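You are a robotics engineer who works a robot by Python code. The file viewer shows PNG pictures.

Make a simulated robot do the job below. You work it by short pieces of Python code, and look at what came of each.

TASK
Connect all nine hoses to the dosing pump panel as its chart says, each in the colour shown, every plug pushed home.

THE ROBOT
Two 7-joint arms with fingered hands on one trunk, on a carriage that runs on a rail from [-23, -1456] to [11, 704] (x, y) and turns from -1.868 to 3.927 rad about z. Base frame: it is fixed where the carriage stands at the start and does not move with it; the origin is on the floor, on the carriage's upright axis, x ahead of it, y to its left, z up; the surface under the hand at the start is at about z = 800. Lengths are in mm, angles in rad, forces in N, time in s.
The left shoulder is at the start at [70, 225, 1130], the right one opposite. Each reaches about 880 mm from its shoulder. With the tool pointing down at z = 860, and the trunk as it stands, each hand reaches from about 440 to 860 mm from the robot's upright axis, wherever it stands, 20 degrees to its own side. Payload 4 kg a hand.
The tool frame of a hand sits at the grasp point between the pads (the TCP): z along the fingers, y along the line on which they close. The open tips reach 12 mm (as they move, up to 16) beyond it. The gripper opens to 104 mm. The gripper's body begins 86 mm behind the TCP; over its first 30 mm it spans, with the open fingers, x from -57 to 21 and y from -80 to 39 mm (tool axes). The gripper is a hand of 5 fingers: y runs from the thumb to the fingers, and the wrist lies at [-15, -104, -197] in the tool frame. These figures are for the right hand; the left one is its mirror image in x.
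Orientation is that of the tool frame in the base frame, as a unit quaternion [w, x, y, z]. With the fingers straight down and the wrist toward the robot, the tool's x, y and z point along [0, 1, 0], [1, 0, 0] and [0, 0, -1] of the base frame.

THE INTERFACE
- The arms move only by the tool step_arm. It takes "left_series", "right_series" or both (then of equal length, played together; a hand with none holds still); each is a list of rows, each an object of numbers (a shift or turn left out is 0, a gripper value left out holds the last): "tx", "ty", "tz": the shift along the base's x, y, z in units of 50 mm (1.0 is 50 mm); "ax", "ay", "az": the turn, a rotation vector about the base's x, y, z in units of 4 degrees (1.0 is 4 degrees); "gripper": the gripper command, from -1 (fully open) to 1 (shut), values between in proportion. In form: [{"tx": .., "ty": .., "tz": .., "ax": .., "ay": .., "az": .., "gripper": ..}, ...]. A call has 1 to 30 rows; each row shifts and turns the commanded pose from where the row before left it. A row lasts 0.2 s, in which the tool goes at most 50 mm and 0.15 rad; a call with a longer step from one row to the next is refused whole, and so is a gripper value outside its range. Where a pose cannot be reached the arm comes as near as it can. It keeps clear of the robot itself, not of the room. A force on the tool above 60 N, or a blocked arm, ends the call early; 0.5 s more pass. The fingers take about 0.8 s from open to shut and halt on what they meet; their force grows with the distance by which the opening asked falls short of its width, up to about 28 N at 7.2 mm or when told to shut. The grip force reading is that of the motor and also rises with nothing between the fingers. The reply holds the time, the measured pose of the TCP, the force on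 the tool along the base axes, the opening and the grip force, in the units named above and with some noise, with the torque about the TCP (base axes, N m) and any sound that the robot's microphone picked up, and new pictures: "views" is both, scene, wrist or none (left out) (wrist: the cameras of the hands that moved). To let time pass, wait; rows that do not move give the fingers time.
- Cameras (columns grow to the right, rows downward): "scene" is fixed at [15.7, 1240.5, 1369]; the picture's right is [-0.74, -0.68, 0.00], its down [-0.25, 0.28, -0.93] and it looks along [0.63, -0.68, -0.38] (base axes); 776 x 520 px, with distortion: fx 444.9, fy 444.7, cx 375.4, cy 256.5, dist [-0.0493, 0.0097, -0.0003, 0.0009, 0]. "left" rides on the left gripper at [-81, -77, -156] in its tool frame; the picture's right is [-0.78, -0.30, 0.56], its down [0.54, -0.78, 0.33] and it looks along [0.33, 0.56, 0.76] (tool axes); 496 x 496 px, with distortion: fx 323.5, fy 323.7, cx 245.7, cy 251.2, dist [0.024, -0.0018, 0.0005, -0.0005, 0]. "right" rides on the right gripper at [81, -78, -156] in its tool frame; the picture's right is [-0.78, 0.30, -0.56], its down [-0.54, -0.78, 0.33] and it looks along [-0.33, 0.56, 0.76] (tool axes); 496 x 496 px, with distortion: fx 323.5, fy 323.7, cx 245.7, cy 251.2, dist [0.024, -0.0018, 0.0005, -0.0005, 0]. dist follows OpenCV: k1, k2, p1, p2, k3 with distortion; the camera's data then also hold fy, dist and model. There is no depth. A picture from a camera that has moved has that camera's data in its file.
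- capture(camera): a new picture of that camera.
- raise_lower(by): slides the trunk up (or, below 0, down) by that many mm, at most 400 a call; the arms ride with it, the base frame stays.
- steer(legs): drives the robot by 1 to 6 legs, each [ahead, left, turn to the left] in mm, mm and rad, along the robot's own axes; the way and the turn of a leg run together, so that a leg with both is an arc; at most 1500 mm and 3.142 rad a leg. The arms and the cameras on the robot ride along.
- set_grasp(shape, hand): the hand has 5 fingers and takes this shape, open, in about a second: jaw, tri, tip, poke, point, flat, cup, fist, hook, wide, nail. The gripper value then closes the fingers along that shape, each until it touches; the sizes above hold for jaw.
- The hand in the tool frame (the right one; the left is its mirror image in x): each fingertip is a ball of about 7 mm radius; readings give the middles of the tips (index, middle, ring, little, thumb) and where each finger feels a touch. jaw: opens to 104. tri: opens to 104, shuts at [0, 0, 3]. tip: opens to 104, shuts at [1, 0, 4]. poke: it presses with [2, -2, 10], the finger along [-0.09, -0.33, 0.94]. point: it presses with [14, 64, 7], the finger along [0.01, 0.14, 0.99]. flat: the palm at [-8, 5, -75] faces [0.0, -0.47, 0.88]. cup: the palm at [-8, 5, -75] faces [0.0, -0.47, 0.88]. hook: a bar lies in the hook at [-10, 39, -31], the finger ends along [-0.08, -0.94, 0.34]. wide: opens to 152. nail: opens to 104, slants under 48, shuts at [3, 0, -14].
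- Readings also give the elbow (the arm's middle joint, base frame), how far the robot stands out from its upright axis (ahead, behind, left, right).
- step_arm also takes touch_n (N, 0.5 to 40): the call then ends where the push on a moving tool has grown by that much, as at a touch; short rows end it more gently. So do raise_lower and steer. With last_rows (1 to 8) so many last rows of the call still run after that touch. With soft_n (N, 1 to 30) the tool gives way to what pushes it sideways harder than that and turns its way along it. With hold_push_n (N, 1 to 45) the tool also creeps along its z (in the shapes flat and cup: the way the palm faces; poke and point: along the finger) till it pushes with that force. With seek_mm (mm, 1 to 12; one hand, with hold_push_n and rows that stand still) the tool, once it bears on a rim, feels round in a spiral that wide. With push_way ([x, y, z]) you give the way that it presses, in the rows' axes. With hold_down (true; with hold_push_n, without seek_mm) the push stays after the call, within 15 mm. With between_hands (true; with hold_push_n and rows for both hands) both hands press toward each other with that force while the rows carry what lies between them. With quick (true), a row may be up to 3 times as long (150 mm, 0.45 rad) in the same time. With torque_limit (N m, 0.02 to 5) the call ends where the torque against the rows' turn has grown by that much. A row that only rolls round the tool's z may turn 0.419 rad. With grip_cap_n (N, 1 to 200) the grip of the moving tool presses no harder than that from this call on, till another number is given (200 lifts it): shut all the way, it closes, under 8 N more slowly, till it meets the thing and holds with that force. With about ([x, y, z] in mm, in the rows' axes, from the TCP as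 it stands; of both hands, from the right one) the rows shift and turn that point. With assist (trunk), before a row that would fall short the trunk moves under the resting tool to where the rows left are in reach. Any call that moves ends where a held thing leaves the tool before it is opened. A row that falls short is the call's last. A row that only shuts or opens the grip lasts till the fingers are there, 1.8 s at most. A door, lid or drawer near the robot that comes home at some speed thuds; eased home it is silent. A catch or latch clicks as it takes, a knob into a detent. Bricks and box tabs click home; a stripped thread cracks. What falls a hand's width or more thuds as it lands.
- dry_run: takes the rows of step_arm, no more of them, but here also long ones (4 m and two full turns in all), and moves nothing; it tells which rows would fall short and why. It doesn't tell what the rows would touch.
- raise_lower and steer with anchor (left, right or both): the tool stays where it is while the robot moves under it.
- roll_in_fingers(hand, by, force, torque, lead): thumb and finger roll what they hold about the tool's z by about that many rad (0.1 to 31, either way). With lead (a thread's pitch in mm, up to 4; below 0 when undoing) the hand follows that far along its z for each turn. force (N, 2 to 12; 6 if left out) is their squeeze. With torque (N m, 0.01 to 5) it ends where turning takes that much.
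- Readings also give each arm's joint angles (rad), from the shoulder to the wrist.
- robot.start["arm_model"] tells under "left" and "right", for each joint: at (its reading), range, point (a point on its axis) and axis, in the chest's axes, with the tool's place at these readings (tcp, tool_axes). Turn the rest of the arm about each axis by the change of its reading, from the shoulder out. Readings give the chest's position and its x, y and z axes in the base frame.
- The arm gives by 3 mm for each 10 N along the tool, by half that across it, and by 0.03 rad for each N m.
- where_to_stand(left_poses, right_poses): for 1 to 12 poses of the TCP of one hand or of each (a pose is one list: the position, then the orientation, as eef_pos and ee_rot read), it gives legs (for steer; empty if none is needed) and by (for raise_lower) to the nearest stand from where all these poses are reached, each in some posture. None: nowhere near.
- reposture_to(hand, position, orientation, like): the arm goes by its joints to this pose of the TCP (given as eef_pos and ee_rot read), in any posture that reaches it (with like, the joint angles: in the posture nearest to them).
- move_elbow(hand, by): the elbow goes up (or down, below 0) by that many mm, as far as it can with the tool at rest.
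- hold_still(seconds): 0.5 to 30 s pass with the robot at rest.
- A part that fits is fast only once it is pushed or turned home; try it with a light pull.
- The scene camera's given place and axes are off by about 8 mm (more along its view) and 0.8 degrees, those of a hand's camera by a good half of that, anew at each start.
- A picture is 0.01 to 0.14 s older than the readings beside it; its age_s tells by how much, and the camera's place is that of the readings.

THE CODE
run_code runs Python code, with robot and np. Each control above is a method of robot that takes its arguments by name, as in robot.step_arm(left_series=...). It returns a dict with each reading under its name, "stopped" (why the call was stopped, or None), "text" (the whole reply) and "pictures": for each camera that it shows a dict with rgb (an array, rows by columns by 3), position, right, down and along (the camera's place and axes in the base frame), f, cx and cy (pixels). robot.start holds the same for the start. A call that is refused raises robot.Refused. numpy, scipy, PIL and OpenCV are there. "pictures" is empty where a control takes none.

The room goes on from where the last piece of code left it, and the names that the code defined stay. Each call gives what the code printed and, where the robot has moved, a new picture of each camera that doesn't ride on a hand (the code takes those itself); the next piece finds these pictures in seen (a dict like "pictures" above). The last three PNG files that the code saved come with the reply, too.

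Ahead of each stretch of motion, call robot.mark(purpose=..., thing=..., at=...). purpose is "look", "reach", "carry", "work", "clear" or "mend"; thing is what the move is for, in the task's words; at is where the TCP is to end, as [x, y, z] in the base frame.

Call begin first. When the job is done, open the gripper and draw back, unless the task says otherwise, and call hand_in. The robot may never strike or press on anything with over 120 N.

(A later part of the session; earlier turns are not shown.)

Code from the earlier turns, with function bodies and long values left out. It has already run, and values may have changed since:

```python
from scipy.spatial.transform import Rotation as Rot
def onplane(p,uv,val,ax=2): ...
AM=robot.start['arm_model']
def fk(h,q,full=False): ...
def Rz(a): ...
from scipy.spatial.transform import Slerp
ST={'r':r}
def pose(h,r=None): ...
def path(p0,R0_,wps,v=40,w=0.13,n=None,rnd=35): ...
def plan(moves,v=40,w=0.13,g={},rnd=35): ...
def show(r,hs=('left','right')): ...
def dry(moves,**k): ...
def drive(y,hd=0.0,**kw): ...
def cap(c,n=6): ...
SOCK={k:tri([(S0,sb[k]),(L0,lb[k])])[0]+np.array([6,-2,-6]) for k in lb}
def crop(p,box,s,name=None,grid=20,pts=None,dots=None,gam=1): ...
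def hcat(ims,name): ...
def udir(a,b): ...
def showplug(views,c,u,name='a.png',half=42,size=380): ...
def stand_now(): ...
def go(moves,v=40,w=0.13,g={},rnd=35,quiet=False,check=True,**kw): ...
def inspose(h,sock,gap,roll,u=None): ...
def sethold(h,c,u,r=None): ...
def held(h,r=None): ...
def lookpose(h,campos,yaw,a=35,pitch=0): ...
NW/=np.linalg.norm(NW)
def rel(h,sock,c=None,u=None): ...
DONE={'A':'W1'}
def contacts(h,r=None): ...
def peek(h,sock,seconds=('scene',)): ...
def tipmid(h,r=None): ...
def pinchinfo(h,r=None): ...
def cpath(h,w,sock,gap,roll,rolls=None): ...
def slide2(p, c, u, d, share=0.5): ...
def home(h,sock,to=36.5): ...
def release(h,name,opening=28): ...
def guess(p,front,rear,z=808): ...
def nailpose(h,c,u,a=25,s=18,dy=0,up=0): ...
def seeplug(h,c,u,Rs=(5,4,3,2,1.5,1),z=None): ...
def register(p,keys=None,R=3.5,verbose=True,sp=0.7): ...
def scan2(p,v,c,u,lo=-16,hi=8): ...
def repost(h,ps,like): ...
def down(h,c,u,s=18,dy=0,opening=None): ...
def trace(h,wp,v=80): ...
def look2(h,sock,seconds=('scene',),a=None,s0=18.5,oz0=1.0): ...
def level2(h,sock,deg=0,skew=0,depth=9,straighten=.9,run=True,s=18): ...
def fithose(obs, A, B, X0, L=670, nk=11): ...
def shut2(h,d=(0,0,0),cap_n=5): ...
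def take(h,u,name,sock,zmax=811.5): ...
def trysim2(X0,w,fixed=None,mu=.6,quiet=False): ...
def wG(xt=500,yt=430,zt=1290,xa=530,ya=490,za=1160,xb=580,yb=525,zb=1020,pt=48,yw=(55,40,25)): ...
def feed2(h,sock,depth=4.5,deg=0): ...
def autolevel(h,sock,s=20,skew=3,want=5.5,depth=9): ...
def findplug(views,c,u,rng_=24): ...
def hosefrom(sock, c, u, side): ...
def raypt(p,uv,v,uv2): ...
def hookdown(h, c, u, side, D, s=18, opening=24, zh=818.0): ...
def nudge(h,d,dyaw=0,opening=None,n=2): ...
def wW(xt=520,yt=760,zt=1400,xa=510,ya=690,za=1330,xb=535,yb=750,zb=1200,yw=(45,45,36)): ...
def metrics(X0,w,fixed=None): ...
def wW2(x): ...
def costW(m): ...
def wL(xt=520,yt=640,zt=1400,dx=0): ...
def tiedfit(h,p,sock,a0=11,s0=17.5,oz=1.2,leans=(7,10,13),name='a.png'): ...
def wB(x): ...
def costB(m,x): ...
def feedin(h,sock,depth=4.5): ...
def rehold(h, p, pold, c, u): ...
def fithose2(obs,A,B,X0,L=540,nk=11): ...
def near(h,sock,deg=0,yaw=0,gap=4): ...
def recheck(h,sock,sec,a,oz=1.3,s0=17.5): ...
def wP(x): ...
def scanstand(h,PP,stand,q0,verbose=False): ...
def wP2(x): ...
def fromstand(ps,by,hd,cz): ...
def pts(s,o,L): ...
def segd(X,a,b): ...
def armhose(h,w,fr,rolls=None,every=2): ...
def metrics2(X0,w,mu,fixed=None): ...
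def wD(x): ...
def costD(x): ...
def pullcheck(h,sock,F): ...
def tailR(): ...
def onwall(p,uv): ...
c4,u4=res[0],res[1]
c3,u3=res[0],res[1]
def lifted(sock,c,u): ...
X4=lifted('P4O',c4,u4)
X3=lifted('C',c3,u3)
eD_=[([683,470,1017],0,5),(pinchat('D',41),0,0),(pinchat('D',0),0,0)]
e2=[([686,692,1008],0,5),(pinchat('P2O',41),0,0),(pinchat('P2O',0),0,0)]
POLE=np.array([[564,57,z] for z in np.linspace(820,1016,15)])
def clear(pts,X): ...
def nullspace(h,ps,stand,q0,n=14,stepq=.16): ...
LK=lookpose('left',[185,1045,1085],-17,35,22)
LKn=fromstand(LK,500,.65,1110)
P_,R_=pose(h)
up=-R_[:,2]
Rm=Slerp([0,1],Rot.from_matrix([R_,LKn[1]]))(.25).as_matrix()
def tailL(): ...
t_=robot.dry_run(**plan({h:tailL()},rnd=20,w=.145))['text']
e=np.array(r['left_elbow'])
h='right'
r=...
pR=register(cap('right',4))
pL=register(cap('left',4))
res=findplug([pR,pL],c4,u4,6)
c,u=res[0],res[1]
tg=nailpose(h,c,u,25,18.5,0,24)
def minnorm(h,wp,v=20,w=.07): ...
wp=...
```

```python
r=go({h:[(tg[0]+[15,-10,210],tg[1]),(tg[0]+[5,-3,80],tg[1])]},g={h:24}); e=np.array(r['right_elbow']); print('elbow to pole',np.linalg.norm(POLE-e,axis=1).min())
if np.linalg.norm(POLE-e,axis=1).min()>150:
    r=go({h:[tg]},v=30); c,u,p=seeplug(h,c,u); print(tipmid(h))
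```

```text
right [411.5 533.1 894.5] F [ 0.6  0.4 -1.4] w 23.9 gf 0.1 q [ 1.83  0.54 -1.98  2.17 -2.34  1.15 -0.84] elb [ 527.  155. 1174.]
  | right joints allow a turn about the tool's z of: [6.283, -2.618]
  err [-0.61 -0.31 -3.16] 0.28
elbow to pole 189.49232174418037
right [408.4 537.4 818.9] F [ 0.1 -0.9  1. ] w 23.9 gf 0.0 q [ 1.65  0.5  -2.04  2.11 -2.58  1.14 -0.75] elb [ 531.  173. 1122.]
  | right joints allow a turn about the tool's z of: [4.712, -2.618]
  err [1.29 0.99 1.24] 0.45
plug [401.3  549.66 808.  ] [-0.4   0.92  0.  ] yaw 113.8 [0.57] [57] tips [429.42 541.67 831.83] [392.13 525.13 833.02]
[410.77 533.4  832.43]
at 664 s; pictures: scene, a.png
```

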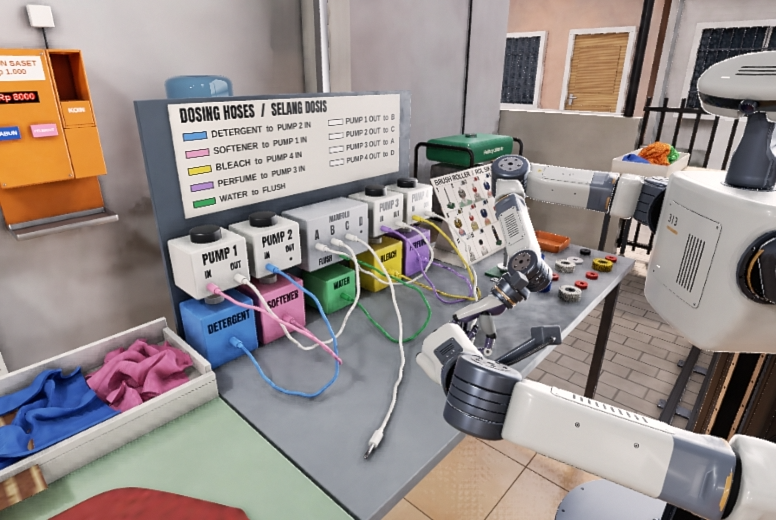

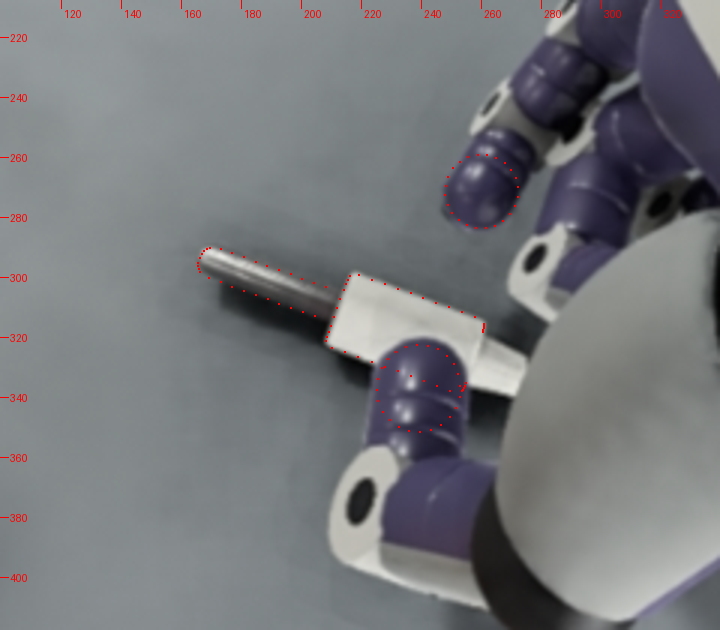

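```python
down(h,c,u,19.5); p=take(h,u,'white hose','D')
if p is not None:
    cL,uL=held(h); pin=cL-18*uL; y_=np.degrees(np.arctan2(uL[1],uL[0]))
    w=[(pin,y_,1),([432,525,920],y_-12,11),([505,500,1035],70,17),([600,478,1060],26,12)]+eD_
    X,fr=trysim2(X4,w,(SOCK['P4O'],NW))
    wp=cpath(h,w[1:-2],'D',13,22,rolls=[0,4,14,22]); dry({h:wp},v=34)
    o=minnorm(h,wp+[inspose(h,'D',-35,22)]); print('min pole %.0f'%min(clear(x[3],POLE) for x in o),'min m %.2f'%min(x[2] for x in o))
    for x in o[::4]+o[-1:]: print('  ',x[0].round(),x[1].round(2),x[3][3].round(),x[3][5].round(),'%.0f'%clear(x[3],POLE))
```

```text
tips [426.3 540.4 806.9] [389.9 523.6 808.3] touch [None, [416.3, 516.4, 810.6], None, None, None] F [0.3, -0.3, 0.9] w 24.5 gf 0.0 ["stopped in row 8 (right hand): the force on the tool changed by as much as was asked; the commanded pose now lies on the row's line, as far along as the tool got"]
 mid [408.09 532.01 807.59] want [409.16 531.81 808.  ]
  tips [417.8 536.6 807.8] [394.6 525.3 807.9] touch [[414.2, 534.4, 805.1], None, None, None, [399.2, 526.9, 808.5]] F [1.6, -0.2, 2.7] w 10.1 gf 5.1 []
 mid [406.23 530.95 807.84]
  tips [410.9 550.  834.9] [389.9 538.2 837.1] touch [[408.2, 547.4, 835.9], None, None, None, [394.4, 541.2, 837.3]] F [-1.1, 0.1, -0.9] w 9.1 gf 6.7 []
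  alts [(75.1, 22.9, 0.3), (75.1, 22.9, 0.3), (75.1, 22.9, 0.3), (75.0, 22.9, 0.3), (75.0, 22.9, 0.3), (75.0, 22.9, 0.3)]
tip [381.3  586.76 837.64] pitch 2.5 yaw 115.2 | lean,skew,grip,oy,oz [22.89 -2.04 17.42  0.88  0.33]
  pinch: out [-1.  -0.2] tips [  4.2  10.8 -12. ] [  2.8 -13.2 -14.9] w 9.1 gf 6.7
(array([774., 197., 986.]), -1) yaw max 33.1 end 3.2 | pitch max 46.0 end -32.1 [-0.  2.  1.  3.  7.  5.  3.] [-19. -23. -26. -27. -26. -26. -32.] minx 468 end x 774..774 y max 197
20 rows: every row is in reach
right fingertips at the last pose, as now bent (base frame): [[719.0, 459.0, 991.0], [690.0, 459.0, 1030.0], [672.0, 461.0, 1032.0], [660.0, 463.0, 1032.0], [718.0, 482.0, 1002.0]]
min pole 166 min m 0.12
   [400. 547. 822.] [ 1.66  0.46 -2.04  2.1  -2.56  1.16 -0.73] [ 527.  187. 1124.] [344. 416. 995.] 173
   [423. 534. 885.] [ 1.73  0.56 -1.96  2.19 -2.5   1.24 -0.63] [ 532.  153. 1148.] [ 351.  396. 1045.] 166
   [456. 522. 945.] [ 1.82  0.61 -1.86  2.22 -2.36  1.39 -0.51] [ 531.  134. 1172.] [ 357.  393. 1098.] 177
   [ 492.  511. 1000.] [ 1.9   0.61 -1.78  2.16 -2.2   1.56 -0.4 ] [ 526.  130. 1196.] [ 365.  404. 1150.] 197
   [ 527.  501. 1028.] [ 1.93  0.58 -1.73  2.04 -2.08  1.69 -0.28] [ 522.  137. 1207.] [ 384.  425. 1182.] 210
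   [ 563.  493. 1037.] [ 1.93  0.55 -1.71  1.88 -1.98  1.79 -0.18] [ 520.  150. 1209.] [ 415.  452. 1200.] 216
   [ 599.  484. 1044.] [ 1.91  0.5  -1.7   1.68 -1.89  1.88 -0.09] [ 517.  164. 1208.] [ 457.  479. 1217.] 222
   [ 644.  479. 1027.] [ 1.86  0.47 -1.69  1.45 -1.85  1.88 -0.01] [ 519.  178. 1193.] [ 519.  498. 1211.] 217
   [696. 475. 999.] [ 1.79  0.42 -1.68  1.15 -1.81  1.85 -0.03] [ 518.  198. 1173.] [ 596.  509. 1196.] 215
   [761. 475. 983.] [ 1.74  0.3  -1.7   0.72 -1.82  1.76 -0.3 ] [ 506.  239. 1160.] [ 675.  510. 1186.] 236
   [768. 474. 983.] [ 1.74  0.28 -1.7   0.66 -1.82  1.75 -0.34] [ 503.  245. 1159.] [ 682.  510. 1186.] 240
at 669 s; pictures: scene, a.png
```

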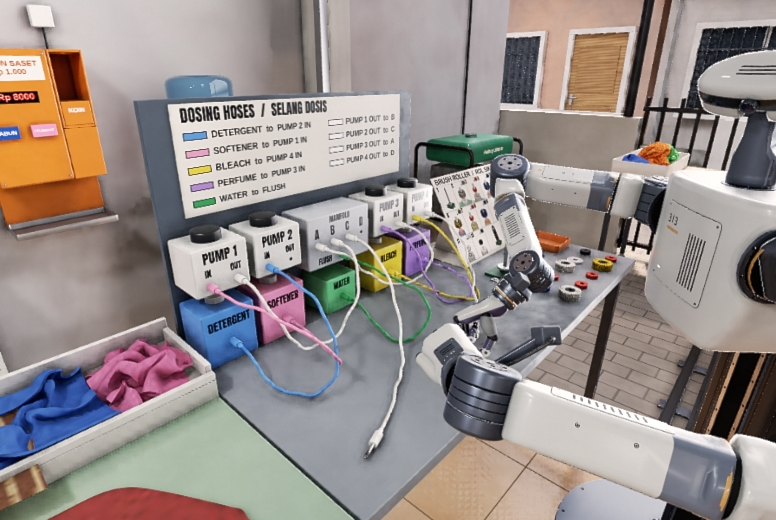

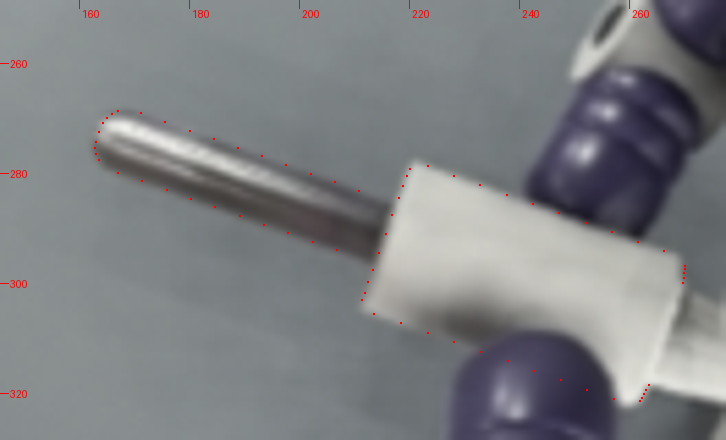

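```python
robot.mark(purpose="carry",thing="white hose",at=wp[-1][0].round().tolist())
r=go({h:wp},v=34,g={h:0},grip_cap_n=14); pinchinfo(h)
p,vs,c,u,ds=look2(h,'D',('scene','left'),a=17,s0=17.4)
```

```text
right [722.4 472.6 981.3] F [0.  0.2 0.5] w 9.4 gf 6.4 q [ 1.81  0.37 -1.82  0.98 -1.68  1.75 -0.13] elb [ 510.  208. 1179.]
  | right_touch: [[2.8, 6.1, -12.3], -, -, -, [2.0, -8.0, -13.7]]
  | right joints allow a turn about the tool's z of: [3.142, -2.967]
  err [ 2.3  -2.55 -1.69] 0.46
  pinch: out [2.2 0.9] tips [  3.6  10.9 -14.4] [  1.6 -13.2 -14.9] w 9.4 gf 6.4
  reg right {'D': [-0.0, 0.0]} [-0.16 -0.3  -0.02  0.01 -0.   -0.03]
[('scene', 2, None), ('left', 2, array([-0.88, -0.28,  0.25, -1.92, -0.37, -0.45]))]
  alts [(80.6, 17.1, 0.6), (80.5, 17.1, 0.6), (80.5, 17.1, 0.6), (80.5, 17.1, 0.6), (80.5, 17.1, 0.6), (80.5, 17.1, 0.6)]
tip [766.93 468.   999.92] pitch 6.5 yaw 0.2 | lean,skew,grip,oy,oz [17.11 -5.08 18.85  0.46  0.6 ]
rel [-10.89  -1.75   4.35] [1.09 6.47]
scan scene 2.0 [ 8  8  9 10 11 13 14 14 13 14 16 17 24 27 28 27 23 17 14 13 11 10 11 13 14]
scan left -1.7 [15  8  3  5  4  5  7  7 13 20 23 22 16 11  9 12 16 15 13  9  4  2  2  2  3]
at 674 s; pictures: scene, a.png
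```

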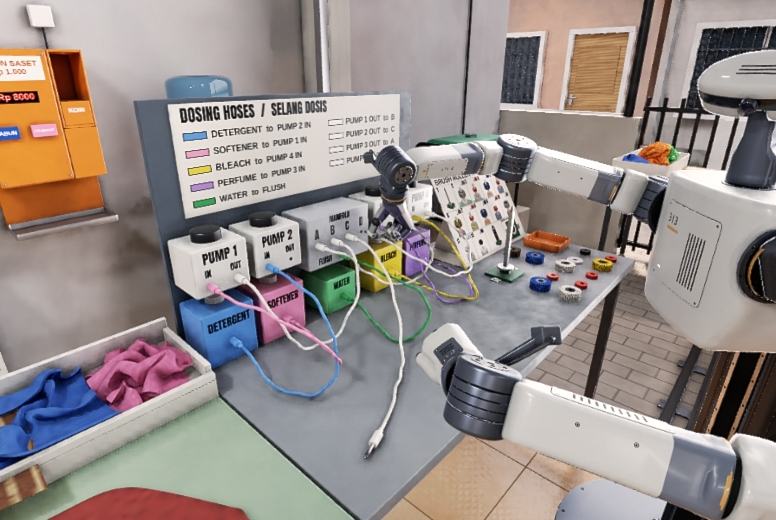

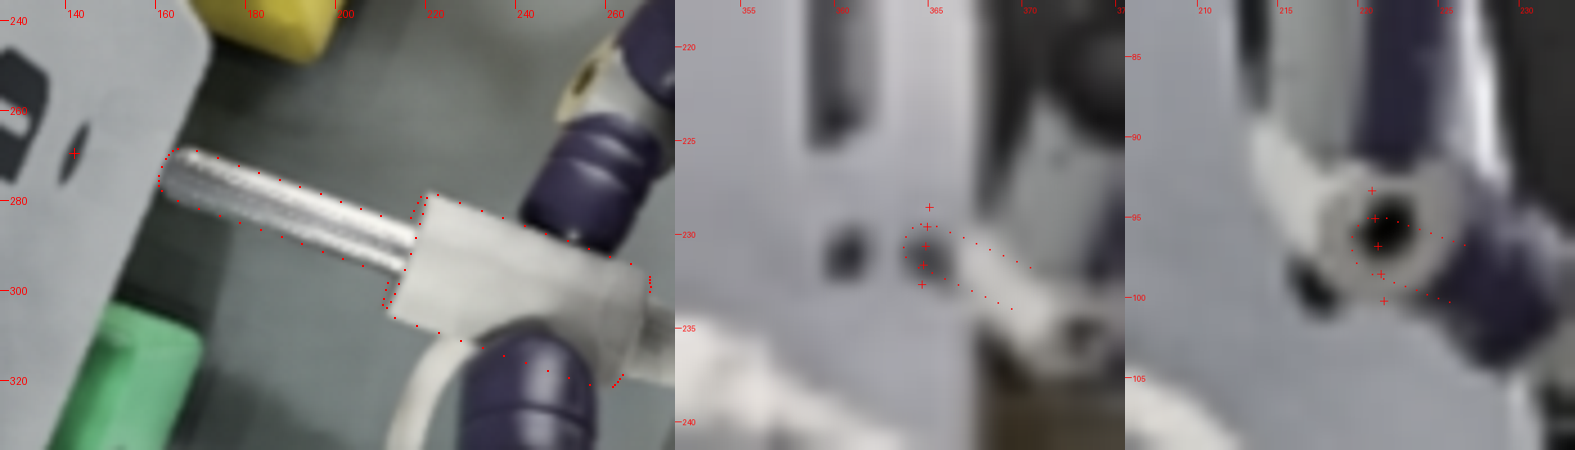

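```python
c1,u1=slide2(p,c,u,2.0,.5); sethold(h,c1,u1,p['r']); print(rel(h,'D'))
robot.mark(purpose="work",thing="white hose plug into D",at=inspose(h,'D',-29,22)[0].round().tolist())
near(h,'D',-1,0); p,v,c,u=recheck(h,'D','scene',18,oz=1.6,s0=18.5); print(scan2(p,v,c,u,-8,8)); contacts(h)
```

```text
(array([-10.52,  -1.86,   2.38]), array([1.03, 5.26]))
cube at depth 4.1
at the hole [-5.41  2.51  0.81] [1.03 4.67]
  reg right {'D': [0.0, 0.0]} [ 1.48 -0.72  0.22  0.02  0.01 -0.04]
was [-5.41  2.51  0.81] [1.03 4.67]
  alts [(89.8, 15.9, 1.4), (89.8, 15.9, 1.4), (89.8, 15.9, 1.4), (89.8, 15.9, 1.4), (89.8, 15.9, 1.4), (89.8, 15.9, 1.4)]
tip [773.73 471.78 998.79] pitch 7.1 yaw 0.0 | lean,skew,grip,oy,oz [15.91 -5.34 18.84  0.69  1.38]
rel [-4.15  2.13  3.21] [0.89 7.07]
scan scene -2.8 [11 11 11 10 10 11 11 11 11 11  9  8  6  5  5  5  3]
-2.7671877310968465
  tips [724.7 461.4 989.7] [723.8 483.9 998.6] touch [[725.2, 466.7, 990.3], None, None, None, [724.4, 478.9, 996.2]] F [-0.2, 0.2, -0.9] w 9.4 gf 6.7 []
at 675 s; pictures: scene, a.png
```

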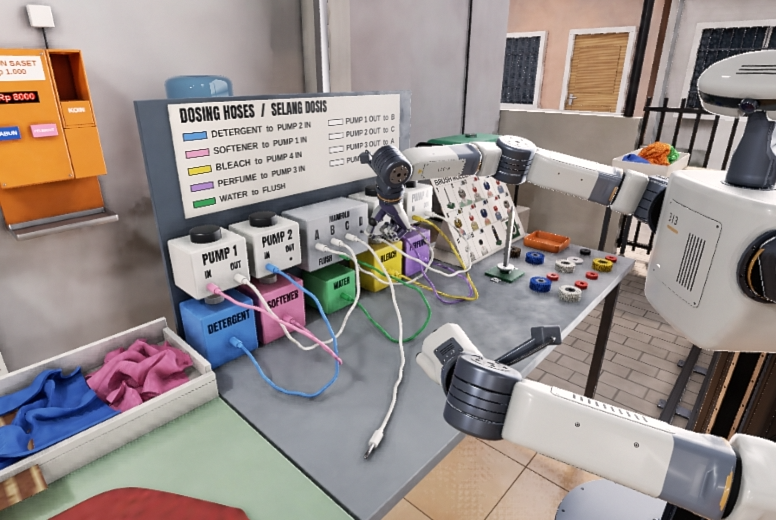

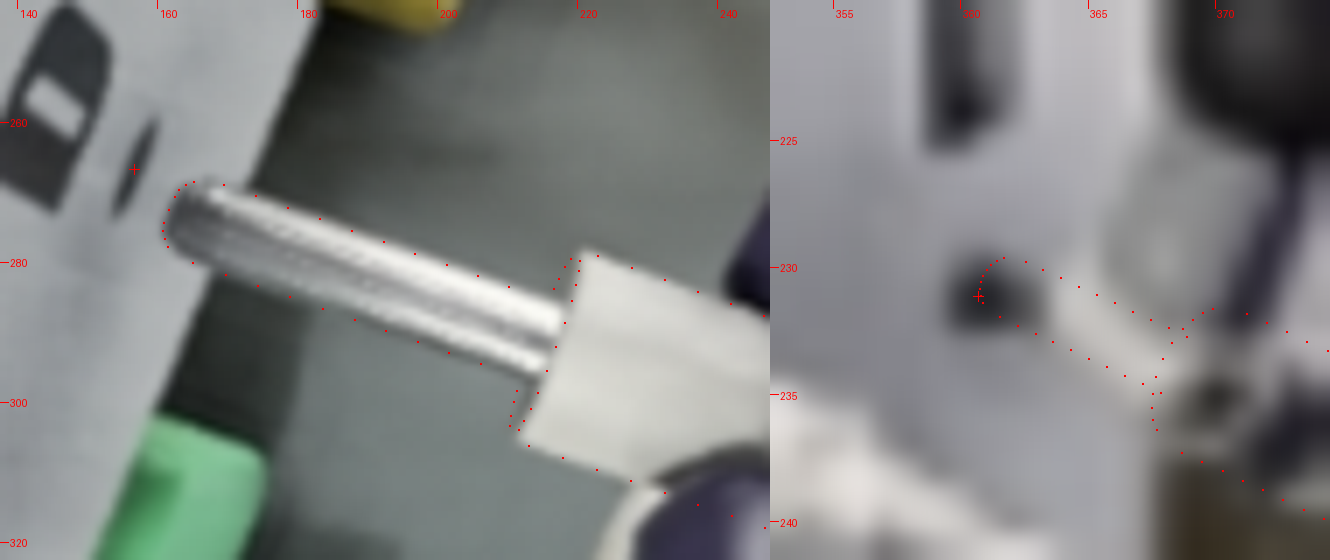

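```python
c1,u1=slide2(p,c,u,2.0,.3); sethold(h,c1,u1,p['r']); print(rel(h,'D'))
r=feedin(h,'D',5); p=peek(h,'D',('scene','left')); pinchinfo(h); contacts(h)
```

```text
(array([-3.8 ,  2.02,  1.25]), array([0.8 , 5.38]))
fed [ 5.04 -0.06  0.74] [0.81 5.39] [0.5, 0.2, -0.4] [] cube 6.4
  pinch: out [1.1 1.5] tips [  3.6  10.9 -14.4] [  1.6 -13.2 -14.9] w 9.4 gf 7.0
  tips [733.5 459.2 989.2] [732.6 481.6 998.1] touch [[733.8, 464.5, 990.2], None, None, None, [733.2, 477.4, 994.8]] F [0.5, 0.2, -0.4] w 9.4 gf 7.0 []
at 677 s; pictures: scene, a.png
```

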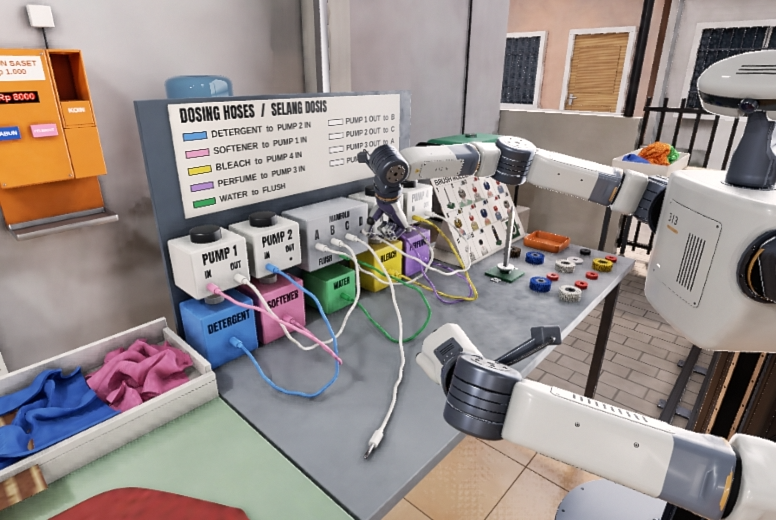

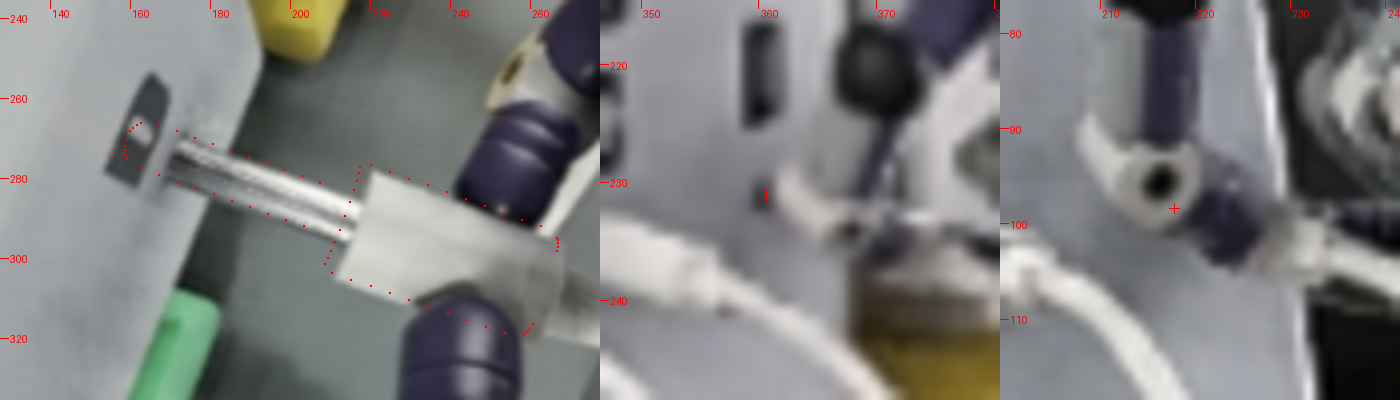

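```python
level2(h,'D',2,2,s=18.5); o=pinchinfo(h)
if o is not None and o<2.6: print(home(h,'D'))
p=peek(h,'D',('scene','left')); contacts(h)
```

```text
cube along [np.float64(6.4), np.float64(9.4), np.float64(12.2)] at 35: -13.8 lat [0.01 0.66 3.39]
level [ 9.83 -0.68  1.64] [0.42 0.02] [0.2, 0.4, -1.0] cube 10.1 []
  pinch: out [0.3 2.3] tips [  3.   11.3 -13.4] [  3.4 -13.2 -16.4] w 10.3 gf 6.3
  pinch: out [0.3 2.3] tips [  3.   11.3 -13.4] [  3.4 -13.2 -16.4] w 10.3 gf 6.3
  pinch: out [1.  2.1] tips [  2.6  11.2 -12.9] [  2.  -12.2 -16. ] w 7.5 gf 24.3
half [19.4  -0.16 -0.22] [-6.6, -2.7, -1.1] []
  pinch: out [0.5 2.9] tips [  2.6  11.2 -12.9] [  1.1 -11.4 -16.3] w 7.5 gf 24.2
push [31.88 -0.09 -0.03] [-9.9, -3.85, -1.37] []
  pinch: out [0.6 2.7] tips [  2.6  11.2 -12.9] [  1.1 -11.4 -16.3] w 7.4 gf 24.3
push [33.67  0.54  0.47] [-9.95, -2.79, -0.89] ['heard: snap']
pull [31.7  -1.39  1.56] [4.58, -0.41, -1.66] []
True
  tips [760.  458.6 992.7] [ 759.3  480.4 1003.5] touch [[762.4, 462.7, 992.9], None, None, None, [760.4, 476.9, 1000.1]] F [4.7, -0.9, -1.0] w 6.9 gf 24.3 []
at 683 s; pictures: scene, a.png
```

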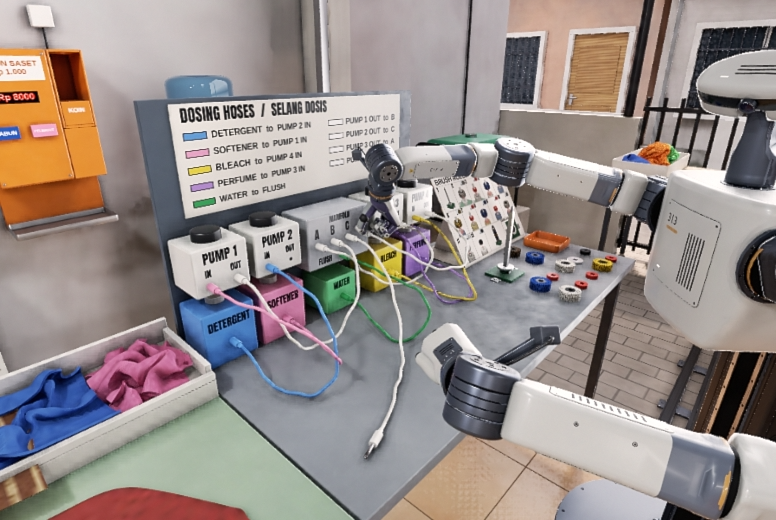

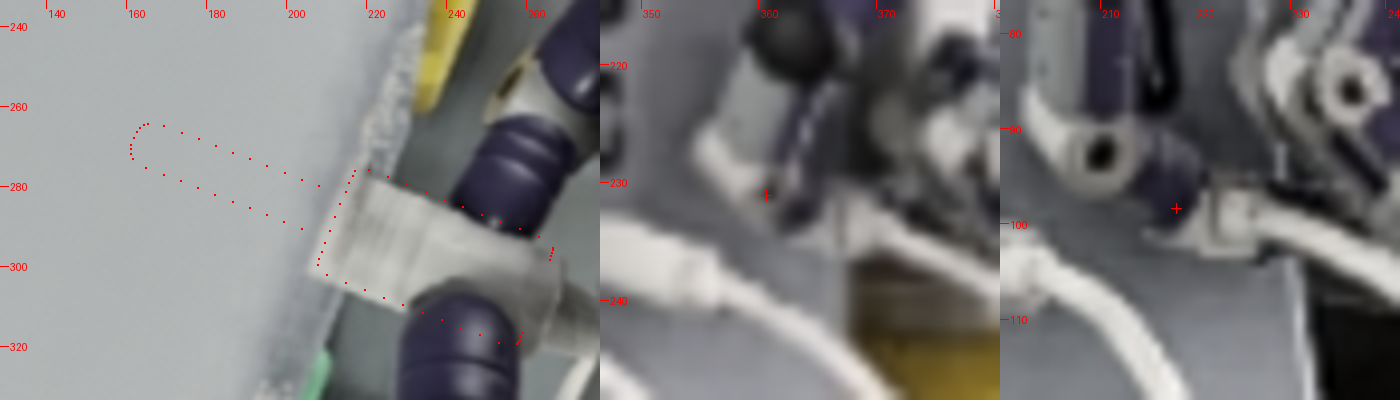

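```python
DONE['D']='W4'
res=findplug([pR,pL],c3,udir(np.radians(112),0),8); c3,u3=res[0],res[1]; print(c3,np.degrees(np.arctan2(u3[1],u3[0])))
tg=nailpose(h,c3,u3,25,19.5,0,24); x0,y0,h0=ST['r']['robot x, y, heading']; rdy=(tg[0]+[20,-10,200]-[4,500-y0,0],tg[1])
P_,R_=pose(h); up=-R_[:,2]; Rm=Slerp([0,1],Rot.from_matrix([R_,rdy[1]]))(.25).as_matrix()
def tailR():
    P_,R_=pose(h); return [(P_+25*up-4*NW,None),(P_+60*up-55*NW,None),(np.array([610,480,1070.]),Rm),rdy]
t_=robot.dry_run(**plan({h:tailR()},rnd=20,w=.145))['text']; print(t_[:100]); o=minnorm(h,tailR()); print('min pole %.0f'%min(clear(x[3],POLE) for x in o),'min m %.2f'%min(x[2] for x in o)); assert 'every row' in t_
wp=release(h,'white hose',20); r=go({h:tailR()},rnd=20,w=.145)
robot.mark(purpose="reach",thing="white hose",at=tg[0].round().tolist())
r=drive(500,h0); show(r,('left','right'))
pR=register(cap('right',4)); pL=register(cap('left',4)); hcat([crop(pL,(0,0,496,496),1.5,None,50),crop(pR,(0,0,496,496),1.5,None,50)],'a.png')
res=findplug([pR,pL],c3,u3,6); c,u=res[0],res[1]; print(c,np.degrees(np.arctan2(u[1],u[0]))); showplug([pR,pL],c,u,'b.png')
```

```text
[396.06 838.41 808.  ] 114.62314163571637
every row is in reach
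right fingertips at the last pose, as now bent (base frame): [[427.0, 554.0, 1
min pole 225 min m 0.17
right [ 418.3  550.5 1016.3] F [ 0.6  0.7 -0.5] w 20.4 gf 0.1 q [ 2.    0.57 -1.78  2.08 -1.98  1.19 -1.11] elb [ 515.  135. 1228.]
  | right joints allow a turn about the tool's z of: [5.411, -1.047]
  err [-0.64  0.51 -1.35] 0.1
[[166.3183459327961, 206.12604041222627, 0.0]] [5.5, 502.9, 0.653]
left [311.7 989.3 950.2] F [0.9 0.2 0.5] w 22.1 gf 0.0 q [ 1.15  1.03 -1.12  1.49  2.46 -1.13 -0.69] elb [-102. 1059. 1038.]
right [ 425.6  814.5 1017.1] F [0.4 0.2 0.8] w 20.4 gf 0.1 q [ 2.    0.57 -1.78  2.08 -1.98  1.19 -1.11] elb [ 516.  399. 1228.]
  reg right {} None
  reg left {'P2O': [-0.1, -0.0]} [-0.79 -1.14 -0.44  0.43  0.52 -1.37]
[395.8  837.72 808.01] 114.38840520214923
at 691 s; pictures: scene, a.png, b.png
```

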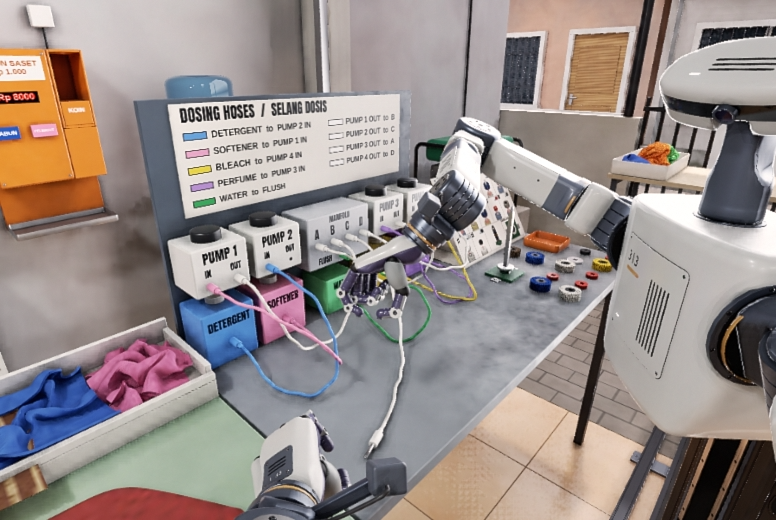

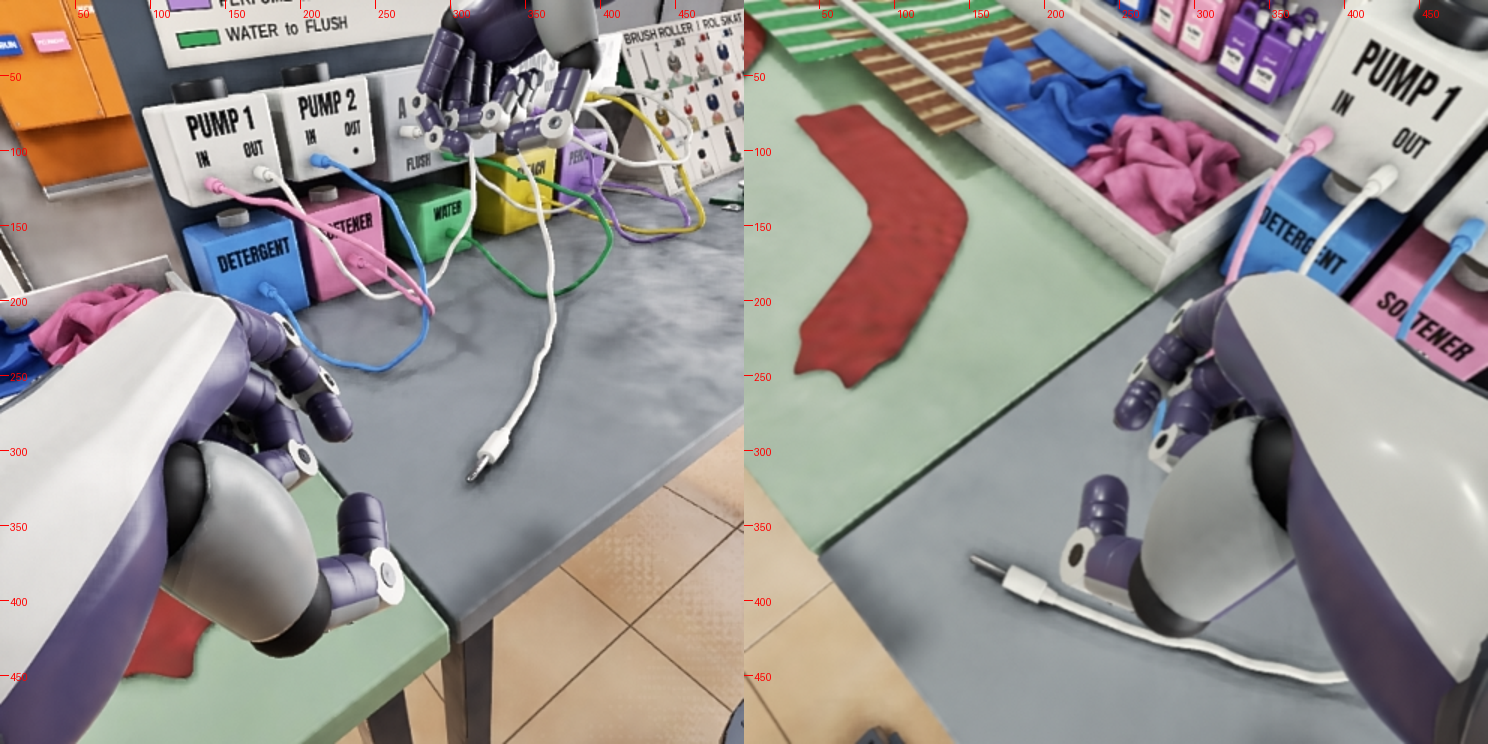

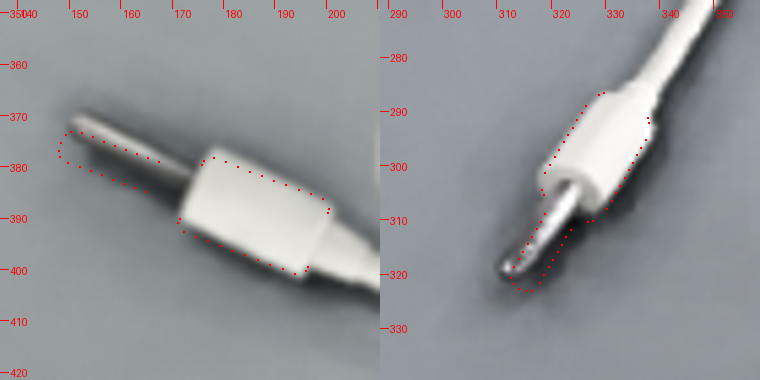

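```python
c_,u_=guess(pR,(174.8,384),(198.5,394)); tip_=onplane(pR,(150,371.5),808); u=(tip_-onplane(pR,(198.5,394),808)); u/=np.linalg.norm(u); c=c_; print(c,np.degrees(np.arctan2(u[1],u[0])))
tg=nailpose(h,c,u,25,19.5,0,24); r=go({h:[(tg[0]+[3,-2,60],tg[1]),tg]},g={h:24}); c,u,p=seeplug(h,c,u,Rs=(3,2,1.5,1)); print(tipmid(h))
```

```text
[397.01 837.92 808.  ] 110.53334658062387
right [401.3 822.5 815.4] F [-1.  -0.5  0.6] w 23.7 gf 0.1 q [ 1.61  0.42 -2.    2.06 -2.55  1.21 -0.73] elb [ 523.  466. 1114.]
  | right joints allow a turn about the tool's z of: [4.712, -2.618]
  err [-1.6  -1.35 -2.25] 0.3
plug [396.53 838.7  807.99] [-0.34  0.94 -0.  ] yaw 110.1 [0.61] [58] tips [421.09 825.65 827.76] [384.67 812.64 830.71]
[402.88 819.15 829.23]
at 692 s; pictures: scene, a.png
```

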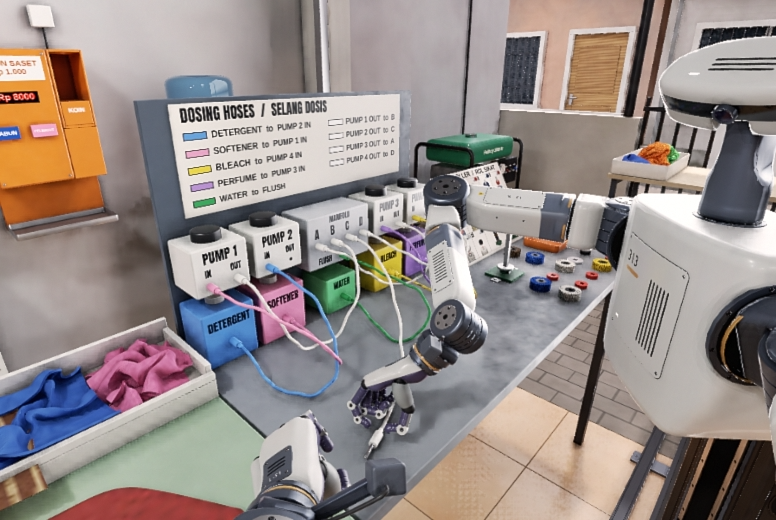

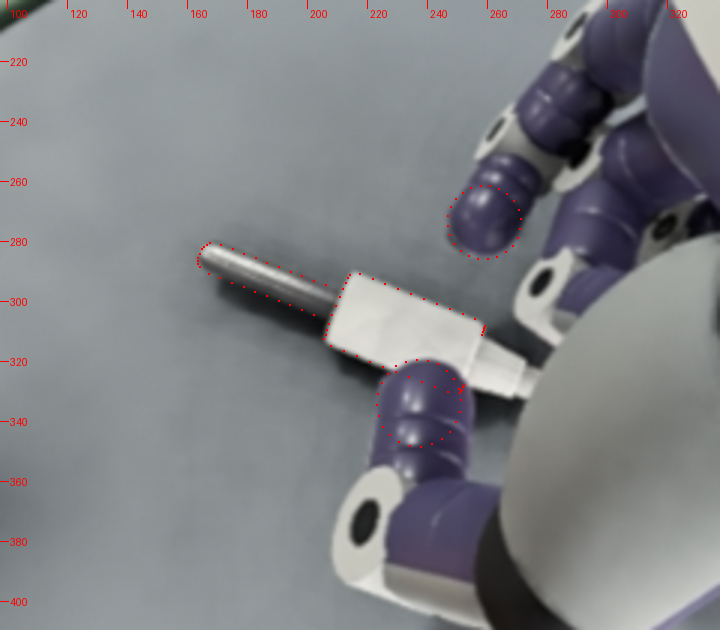

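```python
down(h,c,u,19.5); p=take(h,u,'white hose','P2O')
if p is not None:
    cL,uL=held(h); pin=cL-18*uL; y_=np.degrees(np.arctan2(uL[1],uL[0]))
    w=[(pin,y_,1),([428,808,920],y_-12,11),([505,765,1035],68,17),([600,712,1060],26,12)]+e2
    m=metrics2(X3,w,.6,(SOCK['C'],NW)); print(round(m['ym'],1),round(m['ye'],1))
    wp=cpath(h,w[1:-2],'P2O',13,12,rolls=[0,4,10,12]); dry({h:wp},v=34)
    o=minnorm(h,wp+[inspose(h,'P2O',-35,12)]); print('min m %.2f'%min(x[2] for x in o))
    for x in o[::4]+o[-1:]: print('  ',x[0].round(),x[1].round(2),x[3][3].round(),x[3][5].round())
```

```text
tips [420.8 828.2 807.9] [385.2 814.5 809.7] touch [[424.4, 827.0, 800.6], [409.9, 804.6, 811.4], None, None, None] F [-0.1, -0.2, 1.3] w 23.7 gf 0.2 ["stopped in row 8 (right hand): the force on the tool changed by as much as was asked; the commanded pose now lies on the row's line, as far along as the tool got"]
 mid [402.99 821.39 808.78] want [403.24 820.39 808.  ]
  tips [413.  825.6 807.2] [389.8 816.3 809.3] touch [[411.8, 824.6, 804.1], None, None, None, [395.8, 818.5, 809.3]] F [0.2, -0.2, 3.9] w 10.2 gf 4.6 []
 mid [401.42 820.99 808.28]
  tips [407.8 837.  837.2] [385.8 826.4 837.5] touch [[402.8, 834.7, 836.5], None, None, None, [390.8, 828.3, 837.0]] F [1.3, -0.3, -0.6] w 8.5 gf 6.5 []
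  alts [(70.2, 22.0, 1.4), (69.9, 22.1, 1.4), (69.9, 22.1, 1.5), (69.9, 22.1, 1.5), (69.9, 22.1, 1.5), (69.9, 22.1, 1.4)]
tip [378.02 875.32 838.42] pitch 3.0 yaw 113.8 | lean,skew,grip,oy,oz [22.   -3.12 18.1   0.46  1.43]
  pinch: out [0.7 0.4] tips [  4.1  11.1 -13.5] [  2.2 -13.3 -14.5] w 8.5 gf 6.5
10.0 -9.5
20 rows: every row is in reach
right fingertips at the last pose, as now bent (base frame): [[722.0, 682.0, 984.0], [695.0, 689.0, 1024.0], [676.0, 692.0, 1025.0], [664.0, 695.0, 1026.0], [721.0, 706.0, 990.0]]
min m 0.01
   [397. 835. 823.] [ 1.62  0.39 -1.99  2.03 -2.52  1.21 -0.73] [ 520.  476. 1117.] [335. 708. 997.]
   [420. 818. 886.] [ 1.7   0.49 -1.91  2.13 -2.47  1.31 -0.63] [ 528.  442. 1142.] [ 342.  686. 1049.]
   [454. 798. 947.] [ 1.78  0.55 -1.81  2.17 -2.34  1.46 -0.5 ] [ 529.  419. 1167.] [ 350.  677. 1102.]
   [ 492.  778. 1001.] [ 1.86  0.57 -1.73  2.13 -2.19  1.63 -0.38] [ 526.  408. 1190.] [ 361.  681. 1154.]
   [ 530.  758. 1029.] [ 1.89  0.57 -1.69  2.03 -2.07  1.77 -0.27] [ 523.  406. 1201.] [ 383.  694. 1186.]
   [ 567.  736. 1039.] [ 1.9   0.56 -1.67  1.89 -1.97  1.89 -0.17] [ 522.  410. 1203.] [ 417.  713. 1203.]
   [ 606.  716. 1043.] [ 1.89  0.54 -1.67  1.7  -1.9   1.98 -0.08] [ 521.  417. 1201.] [ 465.  733. 1216.]
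   [ 656.  702. 1016.] [ 1.82  0.5  -1.69  1.45 -1.86  2.   -0.03] [ 523.  434. 1184.] [ 537.  754. 1199.]
   [713. 694. 983.] [ 1.75  0.42 -1.71  1.08 -1.85  1.96 -0.14] [ 520.  462. 1165.] [ 625.  765. 1176.]
   [771. 694. 974.] [ 1.72  0.3  -1.74  0.68 -1.88  1.86 -0.4 ] [ 507.  502. 1155.] [ 690.  765. 1170.]
   [771. 694. 974.] [ 1.72  0.3  -1.74  0.68 -1.88  1.86 -0.4 ] [ 507.  502. 1155.] [ 690.  765. 1170.]
at 698 s; pictures: scene, a.png
```

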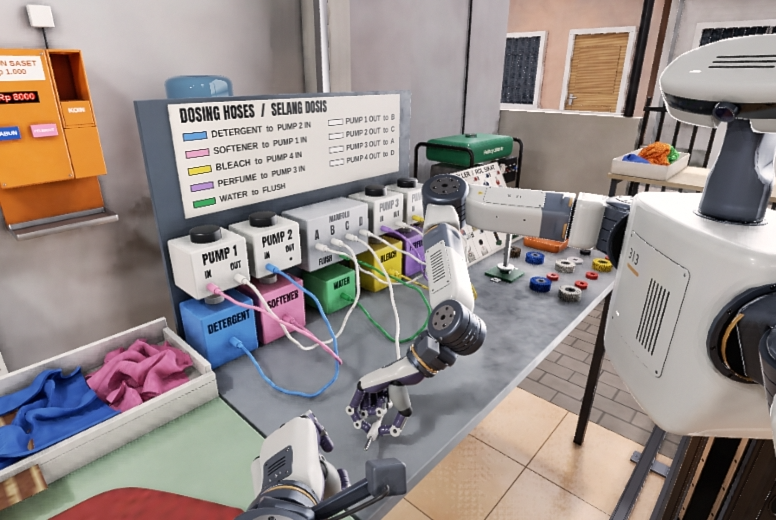

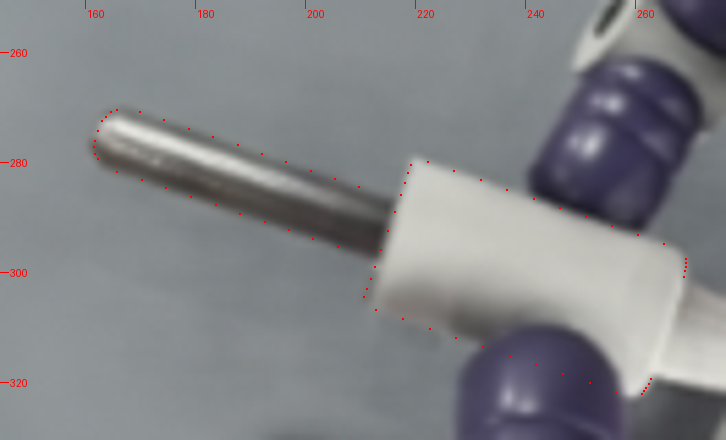

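```python
wp=cpath(h,w[1:-2],'P2O',13,15,rolls=[0,6,19,20]); o=minnorm(h,wp+[inspose(h,'P2O',-35,15)]); mm=min(x[2] for x in o); print('min m %.2f'%mm)
if mm>.06:
    robot.mark(purpose="carry",thing="white hose",at=wp[-1][0].round().tolist())
    r=go({h:wp},v=34,g={h:0},grip_cap_n=14); pinchinfo(h)
    p,vs,c,u,ds=look2(h,'P2O',('scene','left'),a=18,s0=18)
```

```text
min m 0.10
right [726.6 695.2 971.8] F [-0.6  0.7 -0.2] w 8.8 gf 6.3 q [ 1.83  0.41 -1.89  1.02 -1.67  1.82 -0.15] elb [ 513.  462. 1185.]
  | right_touch: [[3.7, 5.9, -13.5], -, -, -, [2.5, -7.3, -14.9]]
  | right joints allow a turn about the tool's z of: [3.142, -2.793]
  err [ 3.35  0.06 -2.16] 0.29
  pinch: out [0.1 0.3] tips [  4.1  11.1 -13.5] [  3.1 -13.6 -15. ] w 8.8 gf 6.3
  reg right {'P2O': [0.0, -0.0]} [ 0.82  1.66 -0.1  -0.04  0.04  0.17]
[('scene', 0, None), ('left', 0, None)]
  alts [(71.3, 14.6, 2.6), (71.3, 14.6, 2.6), (70.9, 14.4, 2.4), (70.9, 14.4, 2.4), (70.9, 14.4, 2.4), (70.8, 14.4, 2.4)]
tip [772.89 691.37 988.98] pitch 6.7 yaw -3.2 | lean,skew,grip,oy,oz [14.6  -2.63 18.11  1.05  2.56]
rel [-8.53 -0.44  2.51] [-2.33  6.72]
scan scene -9.5 [20 20 19 20 19 18 16 15 14 11 10  9  6  4  3  3  3  4  6  7  9 11 13 14 12]
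scan left 1.0 [17 17 15  9  5  7  6  7  8 11 18 22 23 19 15 18 20 20 19 16 11  9  9  9  9]
at 703 s; pictures: scene, a.png
```

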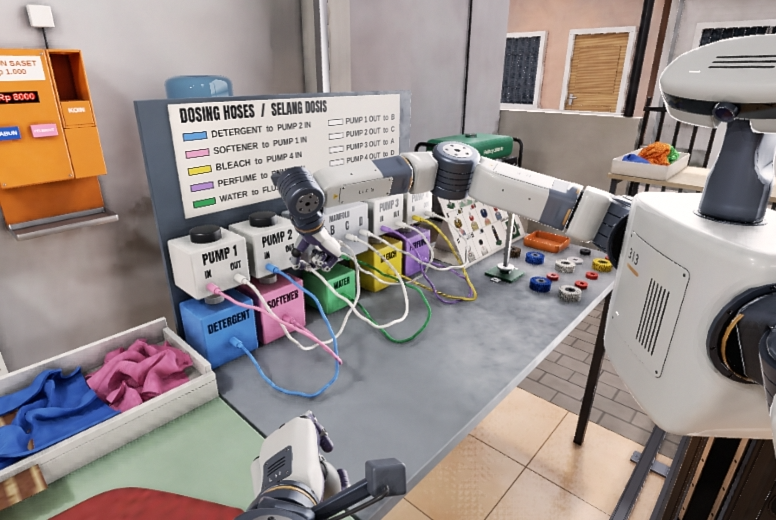

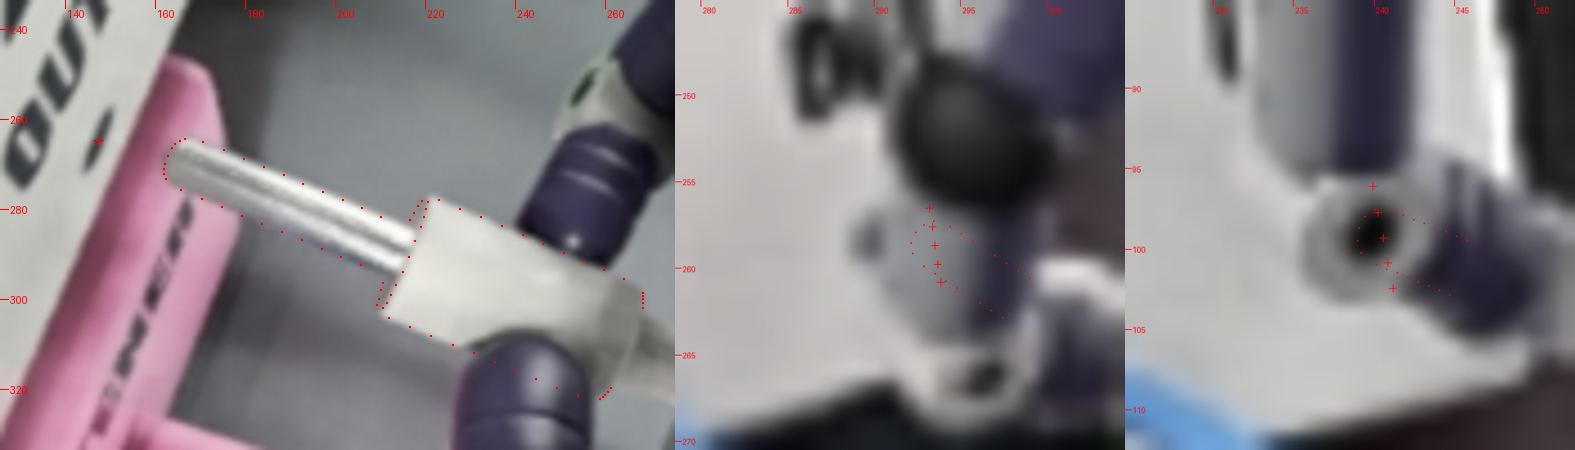

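```python
p=register(cap(h,10)); c2,u2=tiedfit(h,p,'P2O',a0=15,s0=18,oz=1.4,leans=(11,14,17,20),name='b.png')
c1,u1=slide2(p,c2,u2,1.7,.2); sethold(h,c1,u1,p['r']); print(rel(h,'P2O'))
robot.mark(purpose="work",thing="white hose plug into PUMP 2 OUT",at=inspose(h,'P2O',-29,15)[0].round().tolist())
r=feedin(h,'P2O',5); p=peek(h,'P2O',('scene','left')); pinchinfo(h); contacts(h)
```

```text
reg right {'P2O': [0.0, -0.0]} [ 0.85  1.82 -0.11 -0.05  0.04  0.18]
  alts [(70.8, 14.8, 1.9), (70.8, 14.8, 1.9), (70.7, 14.8, 1.9), (70.3, 14.6, 1.8), (70.3, 14.6, 1.8), (70.2, 14.5, 1.8)]
tip [772.92 691.65 989.52] pitch 6.5 yaw -3.2 | lean,skew,grip,oy,oz [14.8  -2.58 18.16  0.76  1.88]
rel [-8.5  -0.16  3.06] [-2.32  6.52]
(array([-8.23, -0.49,  1.41]), array([-2.63,  4.9 ]))
fed [2.71 1.07 1.12] [-2.53  5.02] [0.0, 0.3, 0.6] [] cube 5.3
  pinch: out [0.3 1.3] tips [  4.1  11.1 -13.5] [  3.1 -13.6 -15. ] w 8.8 gf 6.3
  tips [735.6 682.2 982.1] [735.8 705.9 989.5] touch [[736.0, 687.3, 983.2], None, None, None, [736.2, 700.7, 986.9]] F [0.0, 0.3, 0.6] w 8.8 gf 6.3 []
at 705 s; pictures: scene, b.png, a.png
```

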